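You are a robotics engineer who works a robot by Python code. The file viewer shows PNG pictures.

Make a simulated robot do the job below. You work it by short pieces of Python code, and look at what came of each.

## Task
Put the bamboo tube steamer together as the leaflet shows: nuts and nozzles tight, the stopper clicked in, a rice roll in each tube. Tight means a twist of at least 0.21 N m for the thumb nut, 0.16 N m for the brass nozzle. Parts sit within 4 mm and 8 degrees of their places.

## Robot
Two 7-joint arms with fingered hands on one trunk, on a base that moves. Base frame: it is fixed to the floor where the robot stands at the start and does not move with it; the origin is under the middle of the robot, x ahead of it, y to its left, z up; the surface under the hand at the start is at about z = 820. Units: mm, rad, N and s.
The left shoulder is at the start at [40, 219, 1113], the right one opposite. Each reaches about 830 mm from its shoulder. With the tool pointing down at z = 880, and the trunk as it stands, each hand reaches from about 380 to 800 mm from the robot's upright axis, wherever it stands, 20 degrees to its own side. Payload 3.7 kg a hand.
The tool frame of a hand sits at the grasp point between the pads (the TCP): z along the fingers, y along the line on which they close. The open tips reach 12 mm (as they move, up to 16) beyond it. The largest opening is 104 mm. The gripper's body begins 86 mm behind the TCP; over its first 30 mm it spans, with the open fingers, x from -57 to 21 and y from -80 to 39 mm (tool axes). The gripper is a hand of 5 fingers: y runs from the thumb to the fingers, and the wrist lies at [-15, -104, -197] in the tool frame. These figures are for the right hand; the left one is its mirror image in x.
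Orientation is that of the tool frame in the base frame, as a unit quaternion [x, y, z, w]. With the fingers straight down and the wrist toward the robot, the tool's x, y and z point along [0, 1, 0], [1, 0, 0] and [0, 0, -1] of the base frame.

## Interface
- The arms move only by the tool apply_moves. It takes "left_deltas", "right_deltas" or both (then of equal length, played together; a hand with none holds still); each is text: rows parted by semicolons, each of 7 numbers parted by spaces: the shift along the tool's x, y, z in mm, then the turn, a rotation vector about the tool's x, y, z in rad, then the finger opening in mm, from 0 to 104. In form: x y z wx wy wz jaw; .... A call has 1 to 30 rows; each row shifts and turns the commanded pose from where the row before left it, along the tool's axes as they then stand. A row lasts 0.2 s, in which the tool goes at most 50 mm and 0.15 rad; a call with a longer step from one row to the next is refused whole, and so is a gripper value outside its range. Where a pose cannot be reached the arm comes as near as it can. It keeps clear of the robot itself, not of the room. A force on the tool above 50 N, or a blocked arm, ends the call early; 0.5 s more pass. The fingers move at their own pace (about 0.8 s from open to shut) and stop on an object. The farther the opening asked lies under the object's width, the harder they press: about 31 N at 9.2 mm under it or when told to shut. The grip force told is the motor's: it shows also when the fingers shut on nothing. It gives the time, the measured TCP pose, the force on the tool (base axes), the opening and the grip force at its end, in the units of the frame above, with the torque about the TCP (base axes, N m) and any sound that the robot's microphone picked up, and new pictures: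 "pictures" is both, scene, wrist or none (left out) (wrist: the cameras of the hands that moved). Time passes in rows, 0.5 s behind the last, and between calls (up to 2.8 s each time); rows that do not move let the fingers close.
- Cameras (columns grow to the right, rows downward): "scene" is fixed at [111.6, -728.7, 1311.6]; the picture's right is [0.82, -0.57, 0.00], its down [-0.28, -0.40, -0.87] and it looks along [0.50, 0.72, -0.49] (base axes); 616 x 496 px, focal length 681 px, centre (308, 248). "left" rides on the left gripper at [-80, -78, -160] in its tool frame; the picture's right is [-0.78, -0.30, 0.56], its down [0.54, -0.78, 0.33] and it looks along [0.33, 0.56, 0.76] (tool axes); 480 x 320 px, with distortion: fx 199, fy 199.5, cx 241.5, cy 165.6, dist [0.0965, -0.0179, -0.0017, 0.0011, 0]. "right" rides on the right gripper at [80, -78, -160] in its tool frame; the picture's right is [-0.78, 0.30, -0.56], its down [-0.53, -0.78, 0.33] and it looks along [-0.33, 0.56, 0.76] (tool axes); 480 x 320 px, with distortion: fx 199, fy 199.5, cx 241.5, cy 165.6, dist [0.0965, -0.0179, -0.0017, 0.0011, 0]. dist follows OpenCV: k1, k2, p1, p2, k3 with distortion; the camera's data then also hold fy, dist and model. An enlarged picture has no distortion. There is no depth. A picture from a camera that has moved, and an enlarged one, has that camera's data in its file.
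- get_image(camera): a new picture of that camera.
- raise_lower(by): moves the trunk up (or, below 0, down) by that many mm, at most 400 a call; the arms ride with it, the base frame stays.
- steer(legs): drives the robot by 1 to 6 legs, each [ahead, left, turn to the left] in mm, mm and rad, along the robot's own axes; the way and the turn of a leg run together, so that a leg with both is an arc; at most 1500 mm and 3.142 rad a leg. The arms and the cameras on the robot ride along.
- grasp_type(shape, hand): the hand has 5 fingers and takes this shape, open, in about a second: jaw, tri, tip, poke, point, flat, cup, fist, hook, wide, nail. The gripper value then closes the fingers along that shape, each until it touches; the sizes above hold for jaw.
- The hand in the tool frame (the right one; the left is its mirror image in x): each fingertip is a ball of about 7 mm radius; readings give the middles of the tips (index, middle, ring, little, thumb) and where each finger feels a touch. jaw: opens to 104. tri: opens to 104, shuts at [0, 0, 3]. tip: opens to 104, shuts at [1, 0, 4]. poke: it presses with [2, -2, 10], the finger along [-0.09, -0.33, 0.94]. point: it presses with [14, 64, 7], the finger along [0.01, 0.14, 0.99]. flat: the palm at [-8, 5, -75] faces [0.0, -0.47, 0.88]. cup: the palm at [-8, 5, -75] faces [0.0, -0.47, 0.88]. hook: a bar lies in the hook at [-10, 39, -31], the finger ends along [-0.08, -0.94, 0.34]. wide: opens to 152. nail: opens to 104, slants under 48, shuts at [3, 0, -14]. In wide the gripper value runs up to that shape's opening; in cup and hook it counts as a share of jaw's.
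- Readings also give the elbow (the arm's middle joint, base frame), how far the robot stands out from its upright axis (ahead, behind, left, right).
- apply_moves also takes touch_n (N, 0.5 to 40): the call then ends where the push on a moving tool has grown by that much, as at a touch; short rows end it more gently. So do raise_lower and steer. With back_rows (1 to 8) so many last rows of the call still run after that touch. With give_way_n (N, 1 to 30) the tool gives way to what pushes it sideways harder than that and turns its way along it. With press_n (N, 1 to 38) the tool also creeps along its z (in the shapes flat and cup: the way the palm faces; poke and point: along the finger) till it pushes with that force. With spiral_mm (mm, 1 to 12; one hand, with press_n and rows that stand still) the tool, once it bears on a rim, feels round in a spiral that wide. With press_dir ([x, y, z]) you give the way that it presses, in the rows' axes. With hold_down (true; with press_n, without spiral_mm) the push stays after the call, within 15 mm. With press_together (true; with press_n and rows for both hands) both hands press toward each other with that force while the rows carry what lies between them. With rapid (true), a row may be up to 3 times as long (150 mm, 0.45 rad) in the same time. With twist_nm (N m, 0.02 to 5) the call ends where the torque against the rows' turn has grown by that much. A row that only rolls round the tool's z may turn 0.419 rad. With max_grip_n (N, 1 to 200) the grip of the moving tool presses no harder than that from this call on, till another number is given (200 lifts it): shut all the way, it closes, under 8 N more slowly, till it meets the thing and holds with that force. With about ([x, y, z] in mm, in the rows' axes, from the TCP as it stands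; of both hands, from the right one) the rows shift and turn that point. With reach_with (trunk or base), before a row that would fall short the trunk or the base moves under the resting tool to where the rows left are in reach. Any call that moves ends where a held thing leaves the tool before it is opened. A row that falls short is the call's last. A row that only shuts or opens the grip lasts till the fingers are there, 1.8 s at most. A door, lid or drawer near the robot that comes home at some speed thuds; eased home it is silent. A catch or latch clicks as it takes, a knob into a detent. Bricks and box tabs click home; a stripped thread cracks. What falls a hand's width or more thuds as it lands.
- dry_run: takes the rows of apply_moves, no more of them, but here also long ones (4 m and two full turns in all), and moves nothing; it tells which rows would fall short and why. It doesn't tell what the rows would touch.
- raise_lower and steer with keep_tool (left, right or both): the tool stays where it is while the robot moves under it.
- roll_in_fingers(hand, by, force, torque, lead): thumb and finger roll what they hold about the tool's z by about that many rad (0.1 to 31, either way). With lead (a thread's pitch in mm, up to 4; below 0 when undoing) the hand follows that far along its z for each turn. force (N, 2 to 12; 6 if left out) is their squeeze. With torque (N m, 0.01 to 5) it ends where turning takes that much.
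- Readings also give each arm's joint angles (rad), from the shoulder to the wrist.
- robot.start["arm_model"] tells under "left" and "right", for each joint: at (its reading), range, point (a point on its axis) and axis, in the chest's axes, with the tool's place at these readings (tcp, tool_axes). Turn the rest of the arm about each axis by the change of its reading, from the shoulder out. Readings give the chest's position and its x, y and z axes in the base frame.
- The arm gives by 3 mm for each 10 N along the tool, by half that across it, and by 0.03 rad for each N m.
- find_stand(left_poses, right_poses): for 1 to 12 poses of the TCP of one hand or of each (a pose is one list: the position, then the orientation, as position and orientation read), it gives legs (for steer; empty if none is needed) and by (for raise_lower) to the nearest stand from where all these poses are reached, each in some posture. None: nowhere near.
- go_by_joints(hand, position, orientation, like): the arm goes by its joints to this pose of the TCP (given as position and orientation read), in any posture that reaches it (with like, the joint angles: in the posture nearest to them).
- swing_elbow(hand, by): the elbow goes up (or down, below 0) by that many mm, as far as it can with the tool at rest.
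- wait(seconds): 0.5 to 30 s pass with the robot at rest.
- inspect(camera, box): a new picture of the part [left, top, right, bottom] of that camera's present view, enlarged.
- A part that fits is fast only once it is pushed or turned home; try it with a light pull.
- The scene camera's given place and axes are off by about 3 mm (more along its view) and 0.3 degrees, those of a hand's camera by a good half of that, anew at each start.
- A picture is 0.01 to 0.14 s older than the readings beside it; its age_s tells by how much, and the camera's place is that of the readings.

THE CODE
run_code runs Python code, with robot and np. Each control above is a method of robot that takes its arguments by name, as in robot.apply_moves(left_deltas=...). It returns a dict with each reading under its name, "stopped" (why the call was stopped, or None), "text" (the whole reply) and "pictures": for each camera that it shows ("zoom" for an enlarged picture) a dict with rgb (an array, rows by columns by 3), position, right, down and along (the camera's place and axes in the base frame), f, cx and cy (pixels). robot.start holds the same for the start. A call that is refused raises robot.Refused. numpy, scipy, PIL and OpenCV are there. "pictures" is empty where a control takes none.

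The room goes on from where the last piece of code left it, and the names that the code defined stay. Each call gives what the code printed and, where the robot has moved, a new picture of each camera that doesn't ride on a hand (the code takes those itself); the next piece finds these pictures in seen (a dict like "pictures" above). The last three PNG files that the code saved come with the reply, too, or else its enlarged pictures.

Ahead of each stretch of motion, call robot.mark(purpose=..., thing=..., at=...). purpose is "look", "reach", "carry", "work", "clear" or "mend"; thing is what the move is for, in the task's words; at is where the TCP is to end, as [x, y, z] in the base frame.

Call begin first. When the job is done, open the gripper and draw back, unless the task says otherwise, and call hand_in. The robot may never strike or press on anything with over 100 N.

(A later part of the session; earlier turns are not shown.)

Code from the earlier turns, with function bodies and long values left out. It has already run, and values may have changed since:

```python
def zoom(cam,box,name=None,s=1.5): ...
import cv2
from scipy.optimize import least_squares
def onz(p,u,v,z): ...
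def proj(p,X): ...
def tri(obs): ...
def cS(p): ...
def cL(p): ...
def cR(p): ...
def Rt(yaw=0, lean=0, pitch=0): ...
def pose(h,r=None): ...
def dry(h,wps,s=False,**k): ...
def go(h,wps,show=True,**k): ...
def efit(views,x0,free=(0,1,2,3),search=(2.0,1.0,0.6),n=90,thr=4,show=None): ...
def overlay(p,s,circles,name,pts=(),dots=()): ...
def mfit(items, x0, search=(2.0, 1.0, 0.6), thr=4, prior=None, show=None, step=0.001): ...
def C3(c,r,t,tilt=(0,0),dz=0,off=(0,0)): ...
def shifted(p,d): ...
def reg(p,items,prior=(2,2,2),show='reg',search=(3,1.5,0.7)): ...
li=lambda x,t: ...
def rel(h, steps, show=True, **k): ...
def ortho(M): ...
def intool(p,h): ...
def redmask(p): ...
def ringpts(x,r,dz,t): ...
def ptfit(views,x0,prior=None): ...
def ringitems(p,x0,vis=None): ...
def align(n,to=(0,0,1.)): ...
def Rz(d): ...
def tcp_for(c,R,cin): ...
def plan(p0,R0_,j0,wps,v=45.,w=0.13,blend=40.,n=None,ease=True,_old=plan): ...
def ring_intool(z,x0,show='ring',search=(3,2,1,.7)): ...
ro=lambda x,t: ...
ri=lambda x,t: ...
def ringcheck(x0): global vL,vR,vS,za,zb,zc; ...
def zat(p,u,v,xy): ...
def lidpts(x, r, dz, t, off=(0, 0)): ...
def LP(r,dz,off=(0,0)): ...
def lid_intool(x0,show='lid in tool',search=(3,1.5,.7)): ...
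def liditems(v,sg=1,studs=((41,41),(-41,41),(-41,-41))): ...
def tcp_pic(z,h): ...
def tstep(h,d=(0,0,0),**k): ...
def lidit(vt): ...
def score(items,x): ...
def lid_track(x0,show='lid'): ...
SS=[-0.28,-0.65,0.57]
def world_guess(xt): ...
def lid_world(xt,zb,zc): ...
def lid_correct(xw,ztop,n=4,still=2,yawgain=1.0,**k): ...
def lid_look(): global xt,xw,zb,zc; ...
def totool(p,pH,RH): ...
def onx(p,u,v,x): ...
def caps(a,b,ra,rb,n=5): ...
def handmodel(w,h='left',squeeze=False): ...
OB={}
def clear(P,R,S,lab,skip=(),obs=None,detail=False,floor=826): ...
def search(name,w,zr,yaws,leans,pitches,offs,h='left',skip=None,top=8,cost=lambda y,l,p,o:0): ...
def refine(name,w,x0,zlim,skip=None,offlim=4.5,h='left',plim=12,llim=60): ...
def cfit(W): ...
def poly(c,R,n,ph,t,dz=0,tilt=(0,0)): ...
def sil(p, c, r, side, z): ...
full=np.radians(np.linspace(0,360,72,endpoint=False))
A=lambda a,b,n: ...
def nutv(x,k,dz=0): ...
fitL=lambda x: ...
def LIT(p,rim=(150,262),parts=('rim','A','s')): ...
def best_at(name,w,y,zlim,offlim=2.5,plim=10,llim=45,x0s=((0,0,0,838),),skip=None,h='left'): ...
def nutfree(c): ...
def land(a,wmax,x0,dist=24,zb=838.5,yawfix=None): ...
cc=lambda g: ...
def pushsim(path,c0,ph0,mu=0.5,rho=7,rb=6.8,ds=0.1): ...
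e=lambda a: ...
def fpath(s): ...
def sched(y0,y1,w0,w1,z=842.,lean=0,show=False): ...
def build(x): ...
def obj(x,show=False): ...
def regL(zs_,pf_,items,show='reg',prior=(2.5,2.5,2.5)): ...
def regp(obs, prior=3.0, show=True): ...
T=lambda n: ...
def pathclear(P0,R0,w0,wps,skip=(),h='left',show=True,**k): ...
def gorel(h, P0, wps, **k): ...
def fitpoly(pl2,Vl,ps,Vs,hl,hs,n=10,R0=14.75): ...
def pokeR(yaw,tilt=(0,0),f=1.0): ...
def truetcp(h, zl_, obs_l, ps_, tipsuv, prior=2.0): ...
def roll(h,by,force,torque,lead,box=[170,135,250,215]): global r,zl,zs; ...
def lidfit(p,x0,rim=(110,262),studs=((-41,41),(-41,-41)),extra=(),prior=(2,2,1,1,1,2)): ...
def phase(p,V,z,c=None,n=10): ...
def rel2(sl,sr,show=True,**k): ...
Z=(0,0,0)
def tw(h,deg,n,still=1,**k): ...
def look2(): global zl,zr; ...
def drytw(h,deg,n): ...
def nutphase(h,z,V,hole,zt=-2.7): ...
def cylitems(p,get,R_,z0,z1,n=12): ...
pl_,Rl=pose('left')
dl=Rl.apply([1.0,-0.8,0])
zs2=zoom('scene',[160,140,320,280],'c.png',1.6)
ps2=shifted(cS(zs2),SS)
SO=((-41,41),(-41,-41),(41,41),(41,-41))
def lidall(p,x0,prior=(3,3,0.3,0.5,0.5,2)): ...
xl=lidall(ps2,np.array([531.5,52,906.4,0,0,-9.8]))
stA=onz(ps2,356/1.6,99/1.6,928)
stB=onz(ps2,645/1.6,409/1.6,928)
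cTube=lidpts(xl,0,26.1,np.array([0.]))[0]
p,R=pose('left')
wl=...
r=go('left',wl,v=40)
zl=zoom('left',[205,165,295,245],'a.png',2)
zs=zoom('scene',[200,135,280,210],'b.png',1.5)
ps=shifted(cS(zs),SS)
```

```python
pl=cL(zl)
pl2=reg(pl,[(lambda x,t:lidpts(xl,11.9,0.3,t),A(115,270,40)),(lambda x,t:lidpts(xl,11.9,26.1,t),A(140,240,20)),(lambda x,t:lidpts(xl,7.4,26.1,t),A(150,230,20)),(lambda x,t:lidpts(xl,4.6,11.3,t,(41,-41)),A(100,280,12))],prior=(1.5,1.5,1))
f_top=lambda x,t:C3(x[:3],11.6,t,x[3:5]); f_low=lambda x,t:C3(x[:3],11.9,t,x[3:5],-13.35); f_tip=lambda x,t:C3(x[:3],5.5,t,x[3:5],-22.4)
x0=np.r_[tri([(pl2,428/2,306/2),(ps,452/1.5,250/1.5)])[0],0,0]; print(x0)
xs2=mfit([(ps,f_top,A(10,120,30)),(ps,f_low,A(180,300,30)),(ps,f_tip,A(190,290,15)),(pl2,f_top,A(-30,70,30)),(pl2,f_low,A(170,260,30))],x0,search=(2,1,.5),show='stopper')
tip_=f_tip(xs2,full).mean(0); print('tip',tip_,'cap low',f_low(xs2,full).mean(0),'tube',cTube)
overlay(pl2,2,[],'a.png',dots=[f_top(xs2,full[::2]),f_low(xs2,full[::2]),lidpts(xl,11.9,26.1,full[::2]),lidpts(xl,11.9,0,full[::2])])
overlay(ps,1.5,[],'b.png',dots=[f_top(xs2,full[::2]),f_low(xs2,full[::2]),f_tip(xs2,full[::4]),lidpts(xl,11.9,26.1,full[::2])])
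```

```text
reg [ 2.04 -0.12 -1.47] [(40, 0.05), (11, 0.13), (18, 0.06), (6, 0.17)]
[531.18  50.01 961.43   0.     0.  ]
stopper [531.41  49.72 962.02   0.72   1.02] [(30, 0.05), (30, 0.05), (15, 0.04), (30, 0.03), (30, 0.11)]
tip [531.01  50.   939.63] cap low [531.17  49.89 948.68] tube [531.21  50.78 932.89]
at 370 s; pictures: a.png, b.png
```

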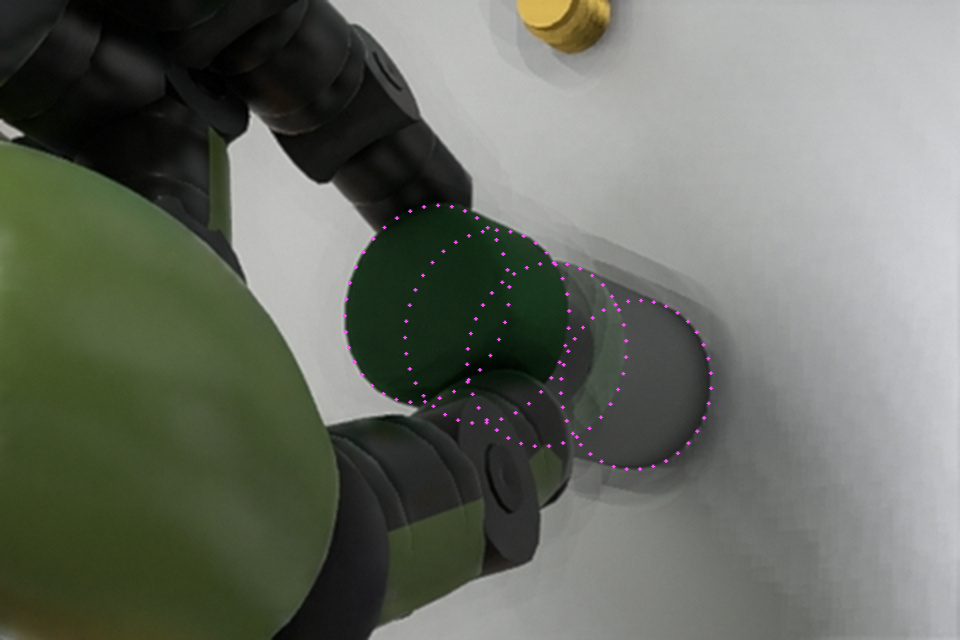

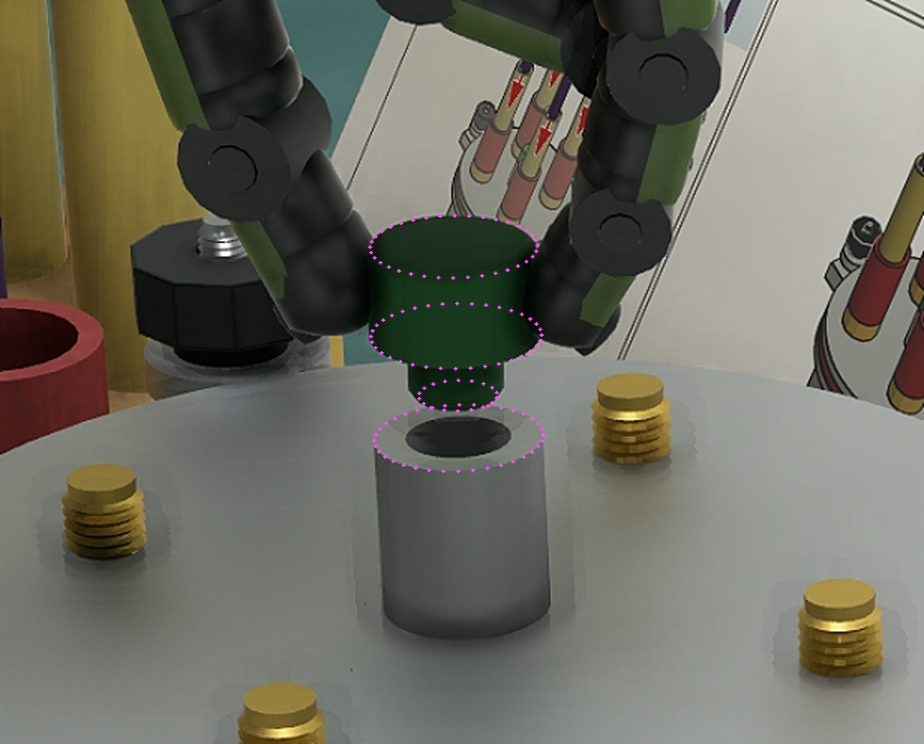

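```python
robot.mark(purpose='work',thing='stopper (push it into the centre tube)',at=[531,52,943])
r=rel('left',[((0.25,0.8,-3),),((0,0,-3),)]+[((0,0,-1.2),)]*12,touch_n=8,max_grip_n=13)
print(r['left_fingertips'][0],r['left_fingertips'][4])
zl=zoom('left',[205,165,295,245],'a.png',2); zs=zoom('scene',[200,135,280,210],'b.png',1.5); ps=shifted(cS(zs),SS)
```

```text
STOPPED: stopped in row 14 (left hand): the force on the tool changed by as much as was asked; the commanded pose now lies on the row's line, as far along as the tool got
left p [531.4  50.6 944.7] yaw -39.8 z [ 0.  0. -1.] F [-1.2, 2.2, 1.0] T [0.0, 0.0, 0.02] w 18.7 g 13.2 elb [403.4, 416.5, 1167.1] q [1.37, 0.84, -1.627, 2.278, 0.84, -1.058, 0.901]
  * left_touch : [[-0.6, 11.7, 4.4], None, None, None, [-1.1, -12.7, 3.6]]
  * left joints allow a turn about the tool's z of : [3.84, -1.92]
  * heard : snap
  * stopped in row 14 (left hand) : the force on the tool changed by as much as was asked; the commanded pose now lies on the row's line, as far along as the tool got
  t 373.4 chest [145.3, -24.3, 1214.0]
[-1.1, 14.1, 4.2] [-1.0, -18.0, 3.0]
at 373 s; pictures: scene, a.png, b.png
```

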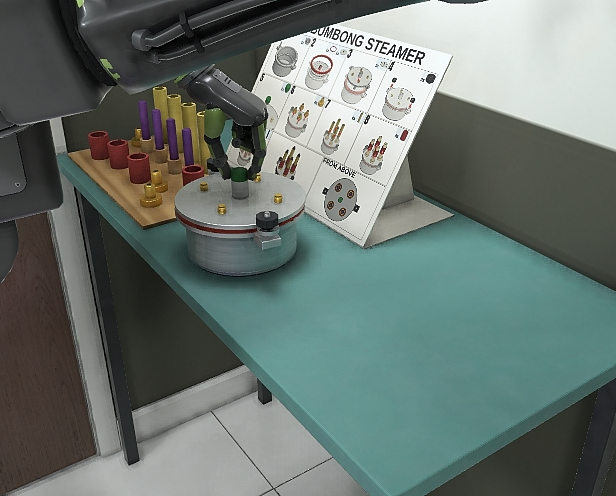

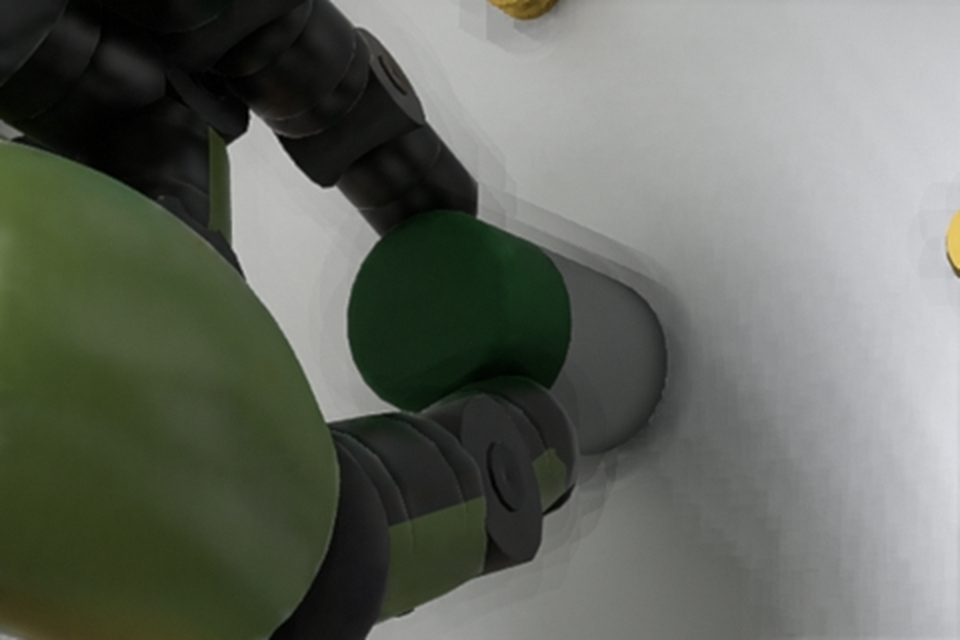

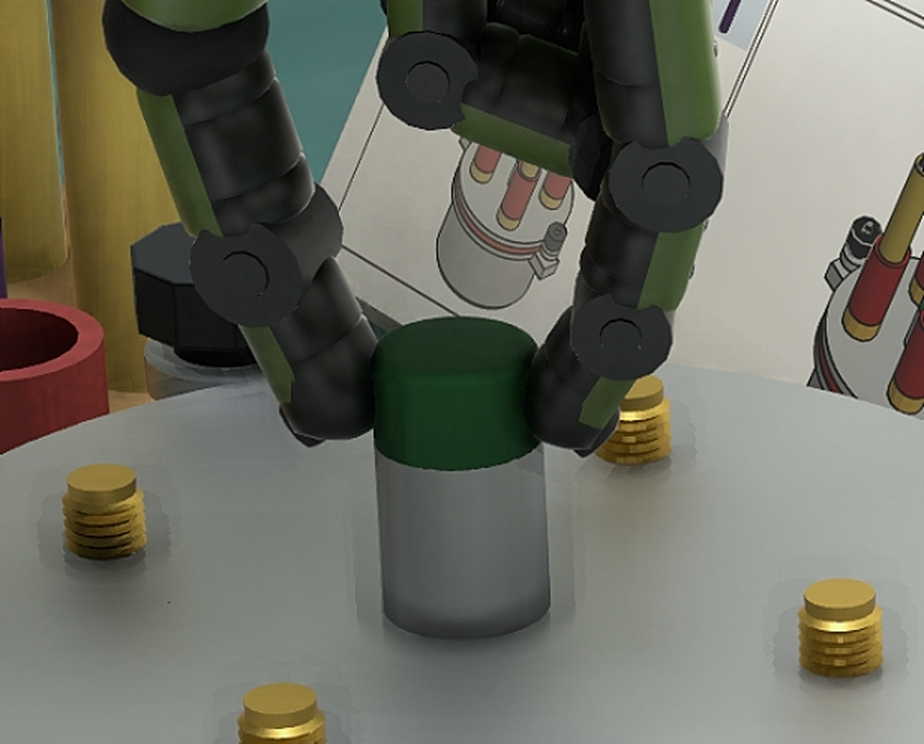

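```python
r=rel('left',[((0,0,0.6),)]*5,touch_n=3.5)
zs=zoom('scene',[200,135,280,210],'b.png',1.5)
OB.pop('ST',None); OB['pot']=(531.25,50.76,93,906.8); OB['STP']=(531.2,50.8,11.9,946.3); OB['earA']=(547.8,154.2,15,928); OB['earB']=(512.6,-52.2,15,928)
STUD={o:lidpts(xl,0,11.3,np.array([0.]),o)[0] for o in SO}; print(STUD)
for n in ('N1','N2','N3','N4'):
    S,lab=handmodel(24); c=OB[n][:2]
    print(n,[(y,round(float(clear(np.r_[c,856],Rt(y),S,lab,(n,n+'f'))),1)) for y in range(-120,121,10)])
```

```text
STOPPED: stopped in row 5 (left hand): the force on the tool changed by as much as was asked; the commanded pose now lies on the row's line, as far along as the tool got
left p [531.1  50.7 944.9] yaw -39.8 z [ 0.  0. -1.] F [1.2, 0.5, -0.5] T [-0.03, -0.02, -0.02] w 18.9 g 12.9 elb [406.5, 418.6, 1167.6] q [1.367, 0.843, -1.625, 2.283, 0.836, -1.058, 0.901]
  * left_touch : [[-1.0, 11.2, 3.6], None, None, None, [-1.6, -11.9, 2.7]]
  * left joints allow a turn about the tool's z of : [3.84, -1.92]
  * stopped in row 5 (left hand) : the force on the tool changed by as much as was asked; the commanded pose now lies on the row's line, as far along as the tool got
  t 375.1 chest [145.9, -24.6, 1214.0]
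{(-41, 41): array([497.87,  98.19, 918.  ]), (-41, -41): array([483.81,  17.4 , 918.05]), (41, 41): array([578.66,  84.13, 918.13]), (41, -41): array([564.6 ,   3.34, 918.18])}
N1 [(-120, 14.6), (-110, 16.0), (-100, 18.1), (-90, 20.0), (-80, 21.2), (-70, 20.7), (-60, 18.6), (-50, 18.1), (-40, 19.2), (-30, 17.7), (-20, 17.7), (-10, 17.9), (0, 17.4), (10, 18.6), (20, 19.3), (30, 17.8), (40, 14.8), (50, 12.8), (60, 12.3), (70, 13.5), (80, 16.3), (90, 20.2), (100, 21.2), (110, 21.2), (120, 21.2)]
N2 [(-120, 8.3), (-110, 5.7), (-100, 2.6), (-90, 0.9), (-80, -5.1), (-70, -6.3), (-60, -0.3), (-50, 4.0), (-40, 7.0), (-30, 9.2), (-20, 9.9), (-10, 7.8), (0, 7.9), (10, 10.3), (20, 12.7), (30, 10.5), (40, 9.6), (50, 7.6), (60, 4.6), (70, 3.2), (80, 2.3), (90, -0.6), (100, -1.8), (110, -0.9), (120, 1.8)]
N3 [(-120, 4.7), (-110, 1.4), (-100, -0.1), (-90, 0.5), (-80, 3.0), (-70, 7.0), (-60, 8.2), (-50, 4.9), (-40, 3.4), (-30, 3.6), (-20, 1.2), (-10, -1.3), (0, -4.3), (10, -7.5), (20, -11.5), (30, -11.8), (40, -6.6), (50, -1.3), (60, 2.1), (70, -1.0), (80, -7.6), (90, -6.8), (100, 0.4), (110, 2.8), (120, 6.5)]
N4 [(-120, -69.0), (-110, -79.1), (-100, -86.3), (-90, -90.5), (-80, -91.5), (-70, -89.3), (-60, -84.0), (-50, -75.8), (-40, -64.8), (-30, -51.5), (-20, -36.1), (-10, -19.3), (0, -6.2), (10, -3.8), (20, 0.2), (30, 4.5), (40, 5.1), (50, -0.1), (60, -5.2), (70, -9.0), (80, -10.0), (90, -7.7), (100, -3.3), (110, 2.0), (120, 1.3)]
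at 375 s; pictures: scene, b.png
```

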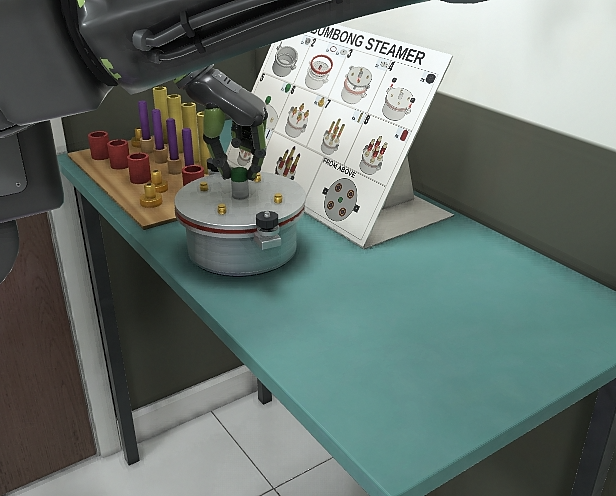

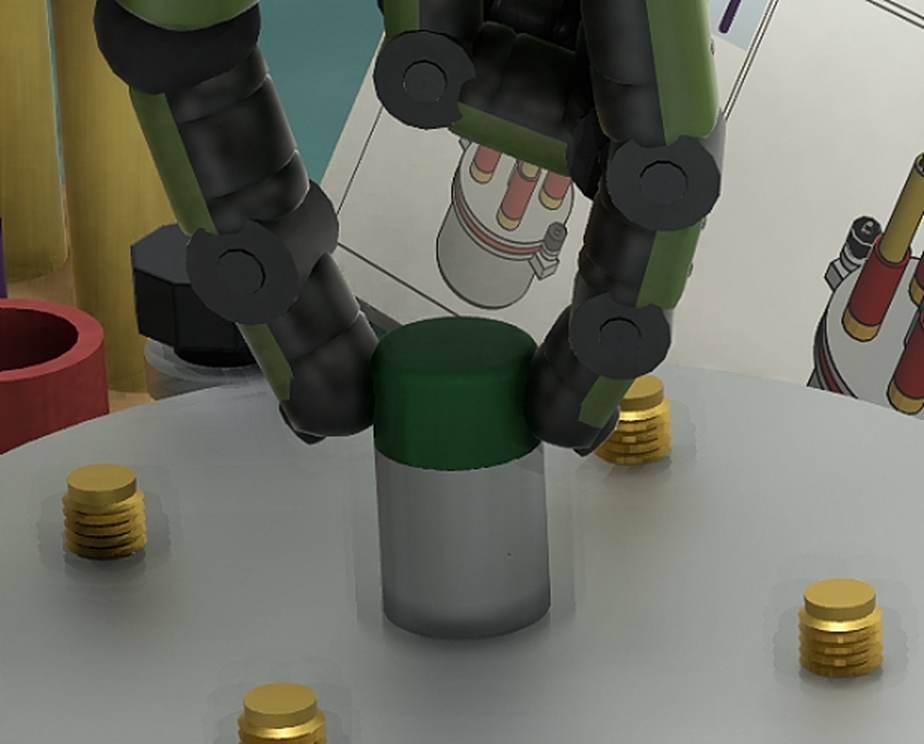

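```python
p,R=pose('left')
robot.mark(purpose='clear',thing='stopper',at=[531,51,970])
r=rel('left',[(Z,None,34),((0,0,12),None,34)],show=False,max_grip_n=8)
p,R=pose('left')
wl=[(p+[0,5,20],None,None,15),((490,200,950),Rt(-37),30,40),((477.5,262.5,895),Rt(-35),26,10),((477.5,262.5,878),Rt(-35),26)]
dry('left',wl+[((477.5,262.5,857),None,None)],s=True)
robot.mark(purpose='reach',thing='brass nozzle',at=[478,263,856])
r=go('left',wl)
zl=zoom('left',[215,165,305,245],'a.png',2); zs=zoom('scene',[110,145,190,220],'b.png',1.5); ps=shifted(cS(zs),SS); print(r['left_fingertips'][0],r['left_fingertips'][4])
```

```text
9 rows: every row is in reach
   0 [531.  57. 972.] e0.0 elb [ 401.  423. 1183.] [ 1.42  0.88 -1.59  2.31  0.93 -1.08  0.87]
   3 [501. 162. 957.] e0.0 elb [ 287.  492. 1195.] [ 1.39  1.3  -1.64  2.42  0.99 -0.89  0.62]
   6 [478. 260. 896.] e0.0 elb [ 197.  510. 1208.] [ 1.26  1.59 -1.76  2.31  1.02 -0.56  0.3 ]
   8 [478. 262. 857.] e0.0 elb [ 213.  508. 1199.] [ 1.19  1.53 -1.83  2.23  0.85 -0.46  0.42]
left p [479.1 262.4 875.6] yaw -35.1 z [-0.01 -0.   -1.  ] F [-0.3, 0.9, 0.2] T [-0.02, -0.01, -0.05] w 27.9 g 0.0 elb [205.8, 508.8, 1202.7] q [1.157, 1.56, -1.726, 2.272, 0.956, -0.524, 0.342]
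  * left joints allow a turn about the tool's z of : [0.0, -2.269]
  t 379.2 chest [143.7, -23.9, 1213.2]
[-0.8, 20.4, 4.4] [0.3, -22.2, 2.3]
at 379 s; pictures: scene, a.png, b.png
```

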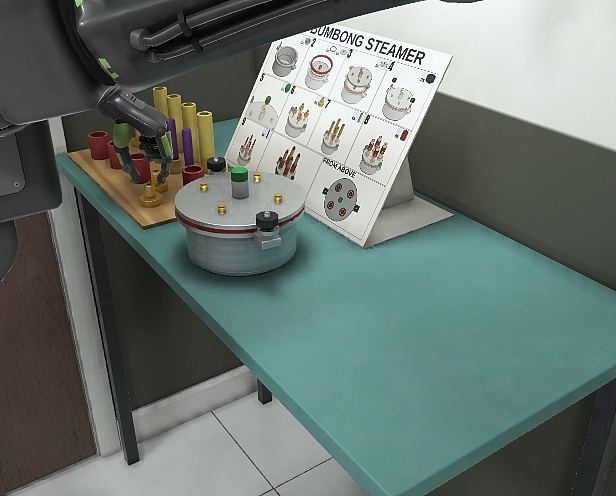

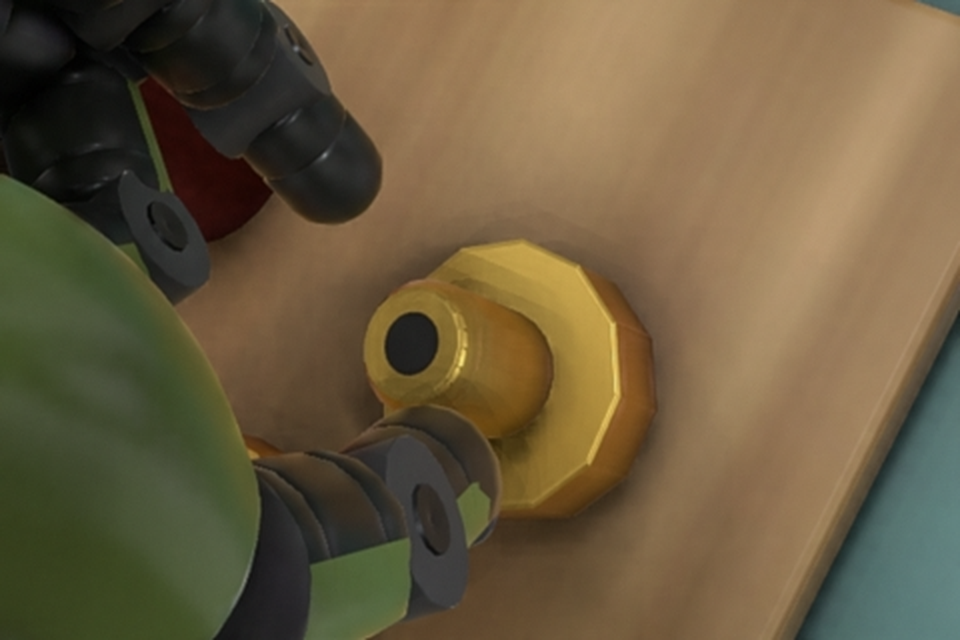

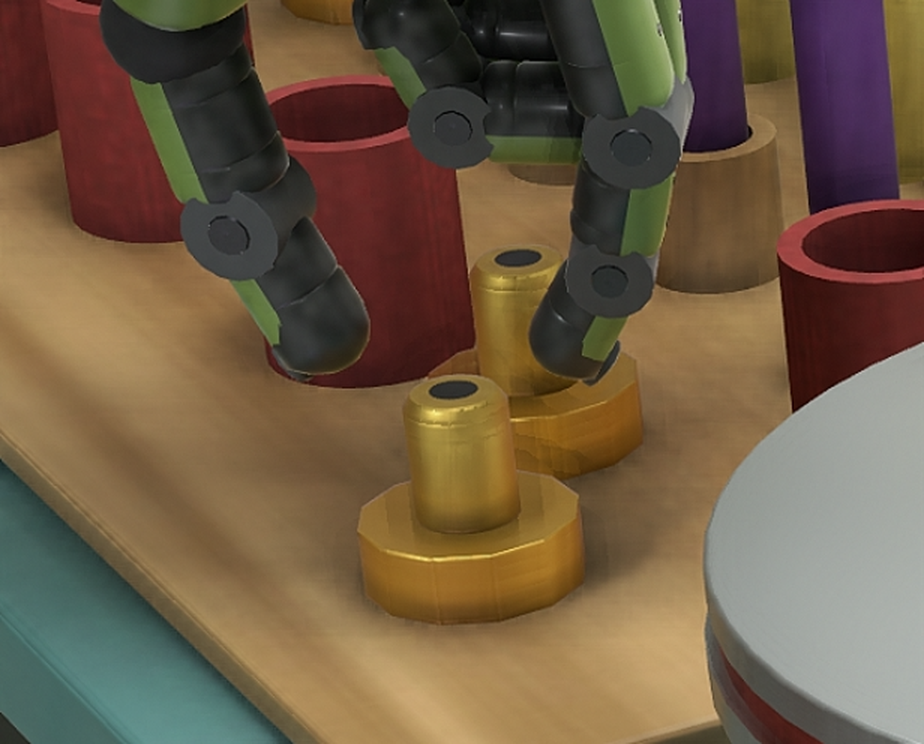

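```python
def dot(p,uv,rad=14,thr=None):
    g=p['rgb'].astype(float); v=g[...,0]*0.5+g[...,1]*0.5; u0,v0=int(uv[0]),int(uv[1])
    sub=v[max(0,v0-2*rad):v0+2*rad,max(0,u0-2*rad):u0+2*rad]; t=thr or (v[v0,u0]+np.percentile(sub,70))/2
    n,lb=cv2.connectedComponents((v<t).astype(np.uint8)); m=lb==lb[v0,u0]; yy,xx=np.nonzero(m)
    if m.sum()>6*rad*rad or lb[v0,u0]==0: print('dot failed',m.sum()); return np.array(uv,float)
    return np.array([xx.mean()+0.5,yy.mean()+0.5])
us=dot(ps,(454/1.5,389/1.5)); ul=dot(zl,(411/2,343/2)); print(us*1.5,ul*2)
cN=onz(ps,*us,861.3); print(cN)
TL=truetcp('left',zl,[(ul,cN)],ps,{4:(323/1.5,328/1.5),0:(571/1.5,338/1.5)})
pl_,Rl=pose('left'); cT=Rl.inv().apply(cN-TL); print(cT)
print('flange vertex phase',phase(shifted(cL(zl),TL-tcp_pic(zl,'left')),np.array([(461,248),(521,240),(580,267),(615,323),(616,397),(587,465),(534,507)])/2,837,n=12))
dl=Rl.apply([cT[0]+0.5,cT[1]+0.3,0]); dz=cT[2]+6.5; print(dl,dz)
r=rel('left',[(dl+[0,0,-dz*0.45],None,26),((0,0,-dz*0.4),None,22),((0,0,-dz*0.15),None,22),(Z,None,22)]+[(Z,None,0)]*5,max_grip_n=9)
print(r['left_fingertips'][0],r['left_fingertips'][4])
zl=zoom('left',[205,165,295,245],'a.png',2); zs=zoom('scene',[110,145,190,220],'b.png',1.5); ps=shifted(cS(zs),SS)
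```

```text
[453.35 389.98] [411.53 343.83]
[477.68 263.28 861.3 ]
true tcp [478.73 262.35 875.25] d [ 0.26 -0.21 -0.23] res [0.14 0.1  0.32 0.38 0.58 0.16]
[ 0.23 -1.36 13.95]
centre [478.9  263.59] R 18.7 vertex phase -11.7 [18. 18. 17. 18. 18. 18. 20.]
flange vertex phase (array([478.9 , 263.59]), np.float64(-11.720520485730864))
[-0.44  1.21 -0.  ] 20.452961566237466
left p [478.  263.2 856.1] yaw -35.1 z [-0.01 -0.   -1.  ] F [-0.7, -1.2, 2.2] T [0.01, 0.04, -0.01] w 16.9 g 8.9 elb [210.3, 509.2, 1198.2] q [1.115, 1.529, -1.749, 2.234, 0.871, -0.476, 0.396]
  * left_mean force : [-0.45, -0.11, 0.25]
  * left_touch : [[-0.6, 8.6, 3.3], None, None, None, [0.8, -9.1, 1.7]]
  * right_mean force : [-0.06, 0.2, -0.05]
  * left joints allow a turn about the tool's z of : [0.0, 0.0]
  t 381.3 chest [143.5, -24.0, 1213.2]
[-1.7, 13.0, 2.8] [0.1, -13.5, 2.5]
at 381 s; pictures: scene, a.png, b.png
```

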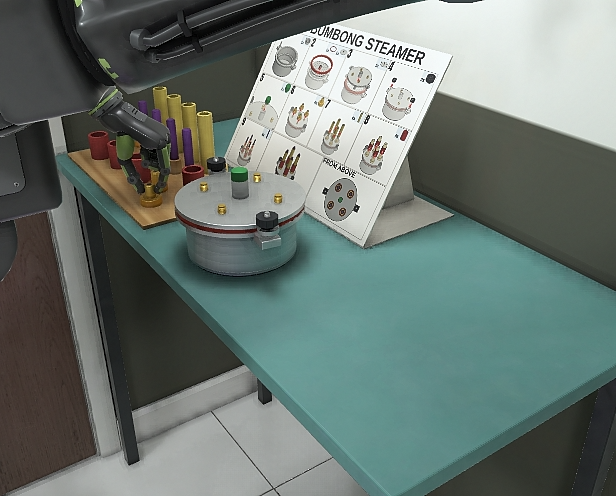

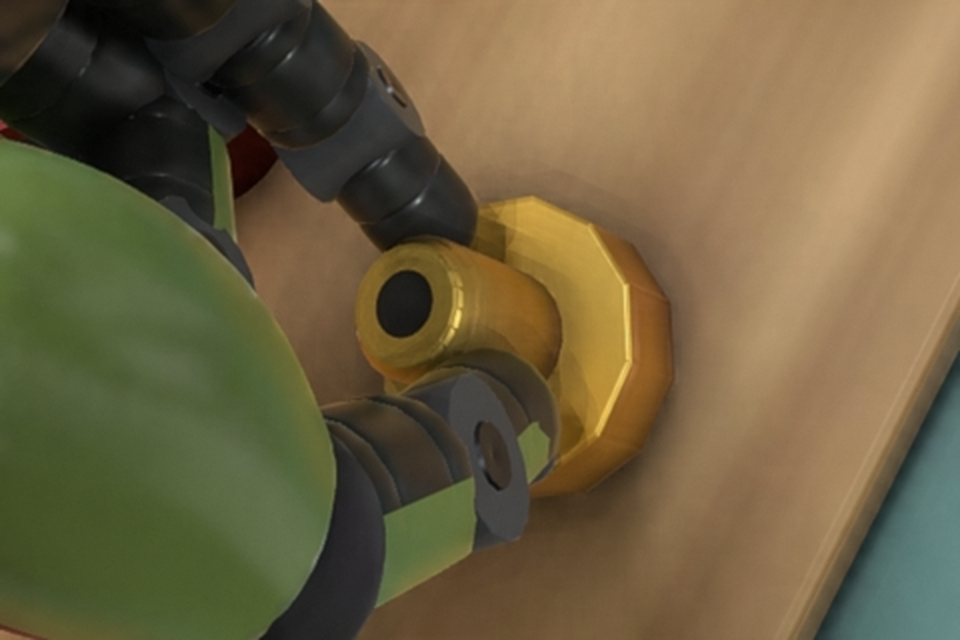

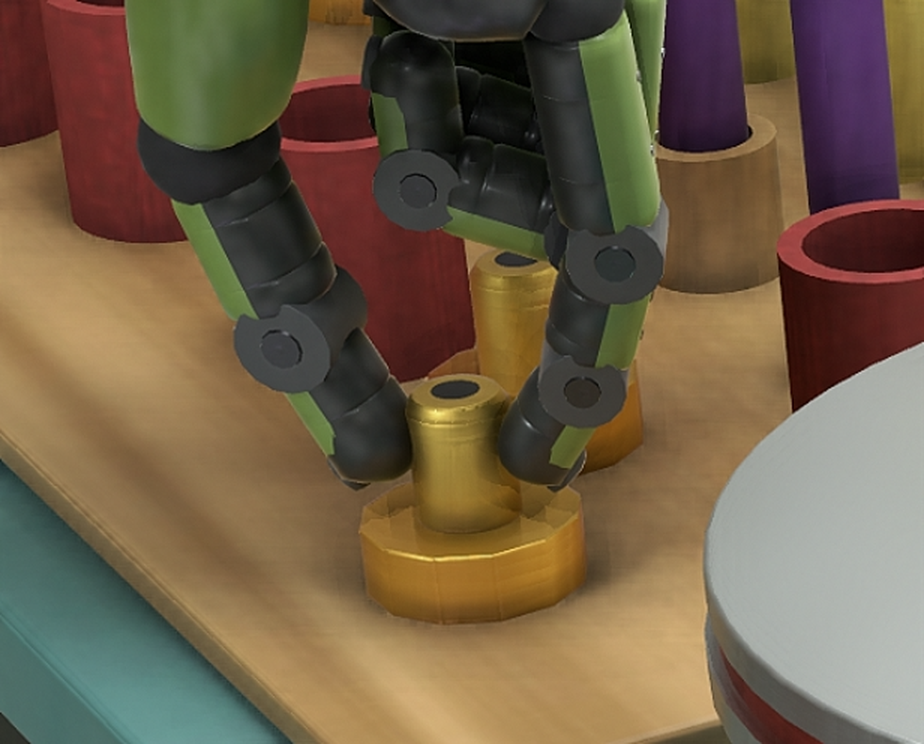

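```python
OBp={k:OB[k] for k in ('STP','earA','earB')}
for o in SO:
    OBp['Z%d%d'%o]=(*STUD[o][:2],8.4,942.1); OBp['F%d%d'%o]=(*STUD[o][:2],18.7,919)
S,lab=handmodel(42); S2_,lab2=handmodel(24)
for o in SO:
    c=STUD[o][:2]; sk=('Z%d%d'%o,'F%d%d'%o)
    print(o,'flange',[(y,int(round(float(clear(np.r_[c,917.5],Rt(y),S,lab,sk,OBp,floor=800))))) for y in range(-130,91,10)])
    print('   spigot',[(y,int(round(float(clear(np.r_[c,935],Rt(y),S2_,lab2,sk,OBp,floor=800))))) for y in range(-130,91,20)])
```

```text
(-41, 41) flange [(-130, 6), (-120, 5), (-110, 2), (-100, 1), (-90, 3), (-80, 4), (-70, 3), (-60, -2), (-50, -3), (-40, -1), (-30, 4), (-20, 11), (-10, 18), (0, 21), (10, 23), (20, 23), (30, 19), (40, 16), (50, 15), (60, 16), (70, 19), (80, 17), (90, 11)]
   spigot [(-130, 21), (-110, 16), (-90, 13), (-70, 11), (-50, 8), (-30, 12), (-10, 21), (10, 32), (30, 30), (50, 27), (70, 26), (90, 18)]
(-41, -41) flange [(-130, 3), (-120, 8), (-110, 14), (-100, 20), (-90, 19), (-80, 15), (-70, 13), (-60, 11), (-50, 8), (-40, 6), (-30, 5), (-20, 2), (-10, 1), (0, 3), (10, 4), (20, 3), (30, -2), (40, -3), (50, -1), (60, 4), (70, 11), (80, 18), (90, 21)]
   spigot [(-130, 12), (-110, 18), (-90, 27), (-70, 27), (-50, 24), (-30, 18), (-10, 16), (10, 11), (30, 8), (50, 9), (70, 17), (90, 27)]
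(41, 41) flange [(-130, -1), (-120, 4), (-110, 11), (-100, 18), (-90, 21), (-80, 19), (-70, 17), (-60, 18), (-50, 20), (-40, 24), (-30, 25), (-20, 23), (-10, 17), (0, 11), (10, 6), (20, 2), (30, -1), (40, 0), (50, 3), (60, 8), (70, 14), (80, 21), (90, 19)]
   spigot [(-130, 9), (-110, 17), (-90, 27), (-70, 32), (-50, 33), (-30, 31), (-10, 22), (10, 14), (30, 10), (50, 12), (70, 18), (90, 27)]
(41, -41) flange [(-130, 16), (-120, 17), (-110, 20), (-100, 17), (-90, 11), (-80, 6), (-70, 2), (-60, -1), (-50, 0), (-40, 3), (-30, 8), (-20, 14), (-10, 21), (0, 19), (10, 15), (20, 13), (30, 11), (40, 8), (50, 6), (60, 5), (70, 2), (80, 1), (90, 3)]
   spigot [(-130, 28), (-110, 27), (-90, 18), (-70, 11), (-50, 10), (-30, 15), (-10, 23), (10, 28), (30, 26), (50, 21), (70, 16), (90, 13)]
at 381 s; pictures: none, as the robot has not moved
```

```python
for k in('N1','N1f'): OB.pop(k,None)
p,R=pose('left'); o=(41,41); c=STUD[o]
wl=[(p+[0,0,50],None,None,25),((515,205,975),Rt(-28),None,40),((c[0]-1,c[1],975),Rt(-10),None,12),((c[0]-1,c[1],955),Rt(-10),None)]
dry('left',wl,s=True,v=40)
robot.mark(purpose='carry',thing='brass nozzle',at=[579,84,942])
r=go('left',wl,v=40); print(r['left_fingertips'][0],r['left_fingertips'][4])
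def sbox(X,w=80,h=75,dv=0):
    u,v=proj(shifted(cS(seen['scene']),SS),X)[0]; return [int(u-w/2),int(v-h/2+dv),int(u+w/2),int(v+h/2+dv)]
def lookL(X,w=80,h=75,lbox=[205,165,305,255]):
    global zl,zs,ps,pl
    zl=zoom('left',lbox,'a.png',2); zs=zoom('scene',sbox(X,w,h),'b.png',1.5); ps=shifted(cS(zs),SS); pl=cL(zl)
lookL(c+[0,0,15])
```

```text
10 rows: every row is in reach
   0 [478. 263. 870.] e0.0 elb [ 206.  509. 1200.] [ 1.14  1.55 -1.73  2.25  0.95 -0.5   0.34]
   3 [503. 223. 953.] e0.0 elb [ 231.  507. 1201.] [ 1.31  1.48 -1.57  2.38  1.05 -0.83  0.54]
   6 [552. 134. 975.] e0.1 elb [ 358.  456. 1179.] [ 1.37  1.04 -1.51  2.33  0.85 -1.22  1.1 ]
   9 [578.  84. 955.] e0.3 elb [ 414.  404. 1159.] [ 1.33  0.79 -1.54  2.21  0.74 -1.37  1.31]
left p [577.8  84.7 956.8] yaw -10.2 z [ 0.  0. -1.] F [0.9, 0.5, -0.1] T [-0.01, -0.03, 0.0] w 16.0 g 9.0 elb [418.5, 405.6, 1170.1] q [1.389, 0.787, -1.583, 2.222, 0.756, -1.36, 1.34]
  * left_touch : [[1.5, 8.7, 1.8], None, None, None, [1.6, -7.6, 2.0]]
  * left joints allow a turn about the tool's z of : [4.014, -1.745]
  t 383.8 chest [144.7, -24.6, 1211.7]
[-1.7, 13.0, 2.8] [0.1, -13.5, 2.5]
at 384 s; pictures: scene, a.png, b.png
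```

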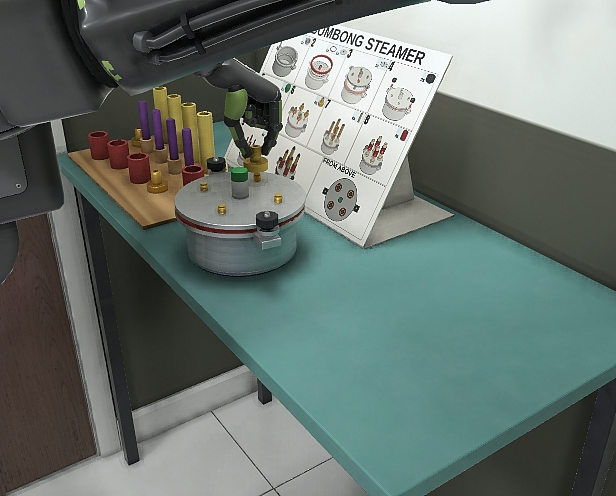

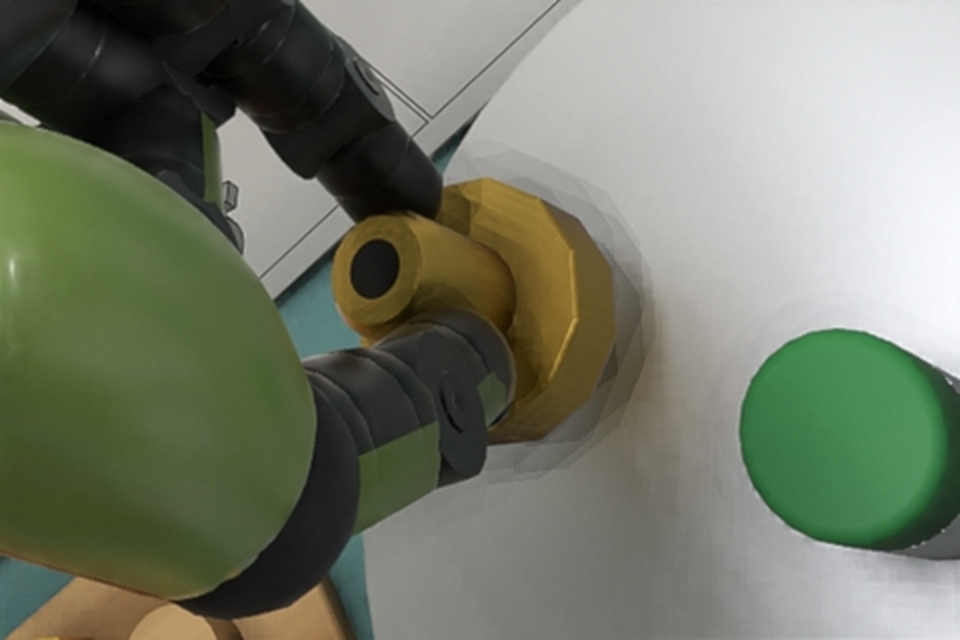

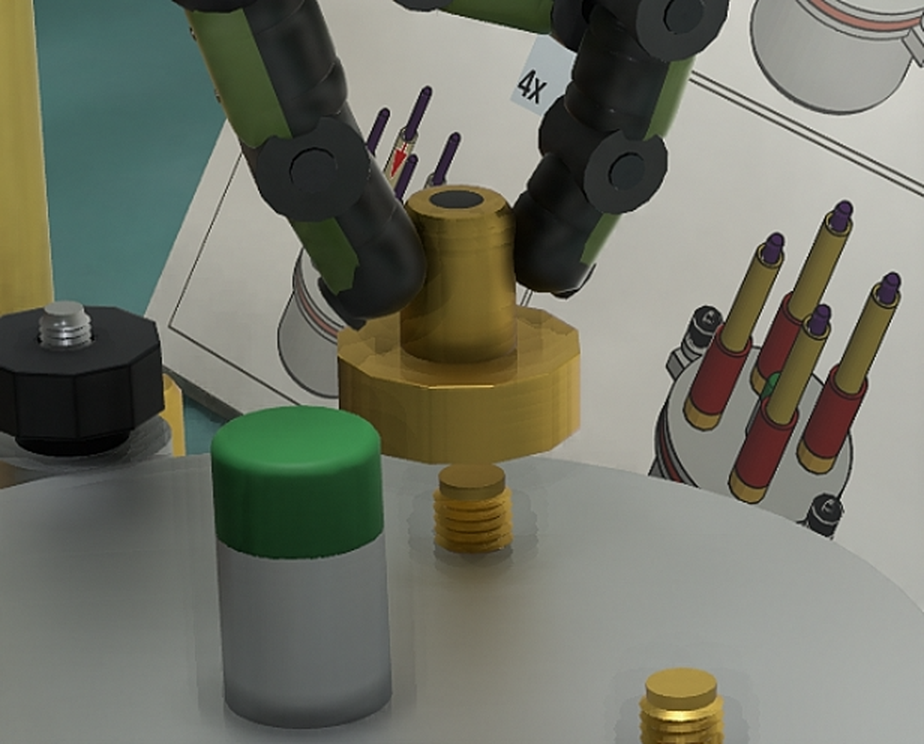

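```python
def zoomat(cam,X,half=30):
    f=(cL if cam=='left' else cR); p=f(robot.get_image(camera=cam)['pictures'][cam]); u,v=proj(p,X)[0]
    if not(8<u<472 and 8<v<312) or (np.array(X)-p['position'])@p['along']<20: return None
    u0=int(np.clip(u-half*1.5,0,480-3*half)); v0=int(np.clip(v-half,0,320-2*half))
    return f(zoom(cam,[u0,v0,u0+3*half,v0+2*half]))
def farc(p,c,half=70,n=30,near=False):
    a=np.degrees(np.arctan2(*(np.array(c[:2])-p['position'][:2])[::-1]))+(180 if near else 0); return A(a-half,a+half,n)
def reglid(free_studs,cam='left',noz=(),show='reglid'):
    it=[]; pics=[]
    p=zoomat(cam,[*xl[:2],940])
    if p is not None: pics.append(p); it+=[((lambda x,p=p:shifted(p,x)),lambda x,t:lidpts(xl,11.6,39.5,t),farc(p,xl)),((lambda x,p=p:shifted(p,x)),lambda x,t:lidpts(xl,11.9,26.1,t),farc(p,xl,near=True))]
    for o in free_studs:
        p=zoomat(cam,STUD[o],20)
        if p is not None: pics.append(p); it.append(((lambda x,p=p:shifted(p,x)),lambda x,t,o=o:lidpts(xl,4.6,11.3,t,o),full[::2]))
    for o in noz:
        p=zoomat(cam,STUD[o]+[0,0,24],20)
        if p is not None: pics.append(p); it.append(((lambda x,p=p:shifted(p,x)),lambda x,t,o=o:lidpts(xl,RDOT,HNOZ,t,o),full[::2]))
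    return mfit(it,[0,0,0.],search=(3,1.5,.7),prior=(2,2,2),show=show),pics
d,pics=reglid([(41,-41),(-41,41),(-41,-41)]); pl2=shifted(pl,d)
us=dot(ps,(458/1.5,199/1.5)); ul=dot(zl,(374/2,269/2)); Xh,e_=tri([(pl2,*ul),(ps,*us)]); print('dot',Xh,e_)
Vl=np.array([(486,178),(541,200),(573,250),(577,320),(550,380)])/2; Vs=np.array([(338,352),(368,375),(430,388),(496,386),(553,372),(580,348),(575,329)])/1.5
def nozpts(x,k,dz): return C3(x[:3],x[7],np.radians(x[5]+30*np.array(k)),x[3:5],dz)
def fitnoz(pl2,Vl,ps,Vs,ul,us,Vs_low=(),fix=None):
    Xh,e_=tri([(pl2,*ul),(ps,*us)]); W=np.array([onz(pl2,u,v,Xh[2]-23) for u,v in Vl]); an=np.arctan2(W[:,1]-Xh[1],W[:,0]-Xh[0]); ph=np.degrees(np.angle(np.exp(12j*an).sum()))/12
    x0=np.r_[Xh,0,0,ph,-23,18.7]; near=lambda p,V,dz:[np.linalg.norm(proj(p,nozpts(x0,range(12),dz))-v,axis=1).argmin() for v in V]
    kl=near(pl2,Vl,-23); ks=near(ps,Vs,-23); kb=near(ps,Vs_low,-35.3)
    sl=np.linalg.norm(Xh-pl2['position'])/pl2['f']; ss=np.linalg.norm(Xh-ps['position'])/ps['f']
    def res(x):
        r=[(proj(pl2,nozpts(x,kl,x[6]))-Vl).ravel()*sl,(proj(ps,nozpts(x,ks,x[6]))-Vs).ravel()*ss,3*(proj(pl2,x[:3])[0]-ul)*sl,3*(proj(ps,x[:3])[0]-us)*ss,[0.3*(x[6]+23),0.5*(x[7]-18.7)]]
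        if len(kb): r.append((proj(ps,nozpts(x,kb,-35.3))-Vs_low).ravel()*ss)
        return np.concatenate(r)
    s=least_squares(res,x0,loss='soft_l1',f_scale=0.2); x=s.x; print('noz',x,np.abs(s.fun).max().round(2)); return x
xn=fitnoz(pl2,Vl,ps,Vs,ul,us,np.array([(430,464),(496,462),(553,447)])/1.5)
bot=C3(xn[:3],0,np.array([0.]),xn[3:5],-35.3)[0]; print('bottom',bot,'stud',c)
overlay(pl2,2,[(*xl[:2],946.3,11.6)],'a.png',dots=[nozpts(xn,range(12),xn[6]),nozpts(xn,range(12),-35.3)])
overlay(ps,1.5,[(*c,4.6),(*xl[:2],946.3,11.6)],'b.png',dots=[nozpts(xn,range(12),xn[6]),nozpts(xn,range(12),-35.3)])
RDOT=efit([ps,pl2],[*xn[:3],3.7],free=(3,),search=(1,.5),show='dot')[3]; HNOZ=35.3
```

```text
reglid [ 1.2  -0.2  -2.41] [(30, 0.07), (29, 0.11), (36, 0.31), (32, 0.27), (35, 0.32)]
dot [577.66  83.98 961.68] [0.03 0.03]
noz [577.62  83.94 961.79   0.96   0.94  16.   -22.15  18.26] 1.35
bottom [577.04  84.53 926.5 ] stud [578.66  84.13 918.13]
dot [577.62  83.94 961.79   3.86] n [90, 90] med 0.04 in 1.00
at 384 s; pictures: a.png, b.png
```

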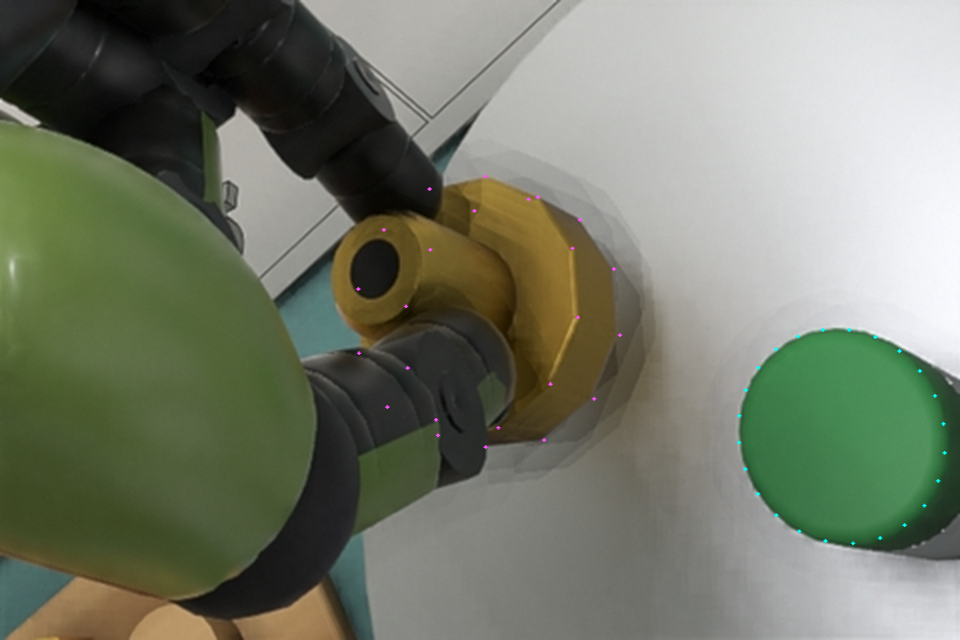

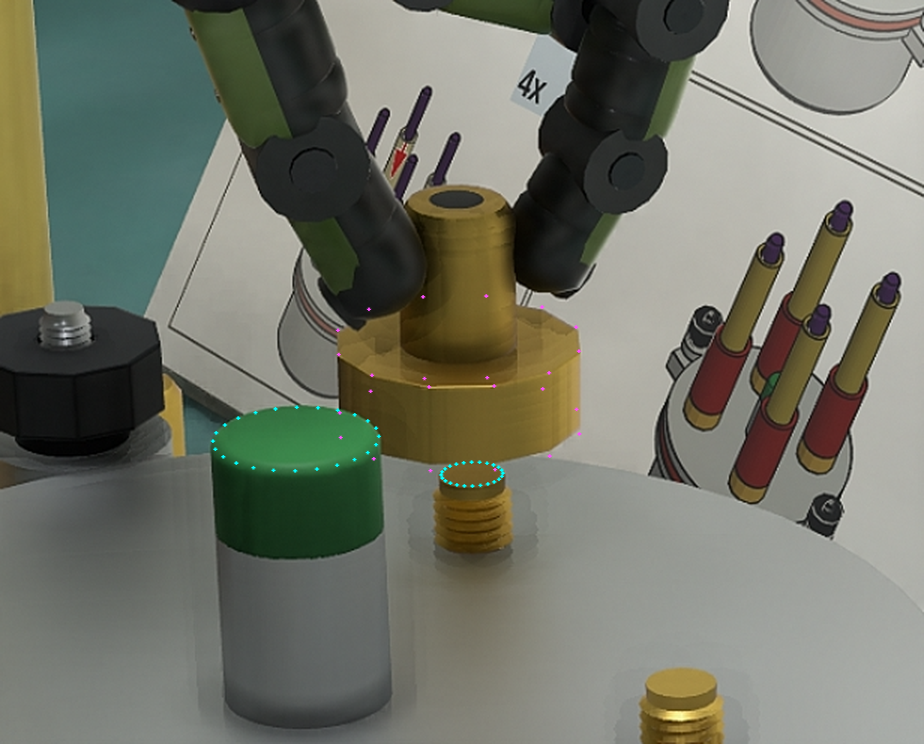

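```python
lookL(np.array([578,84,935.]))
```

```text
at 384 s; pictures: a.png, b.png
```

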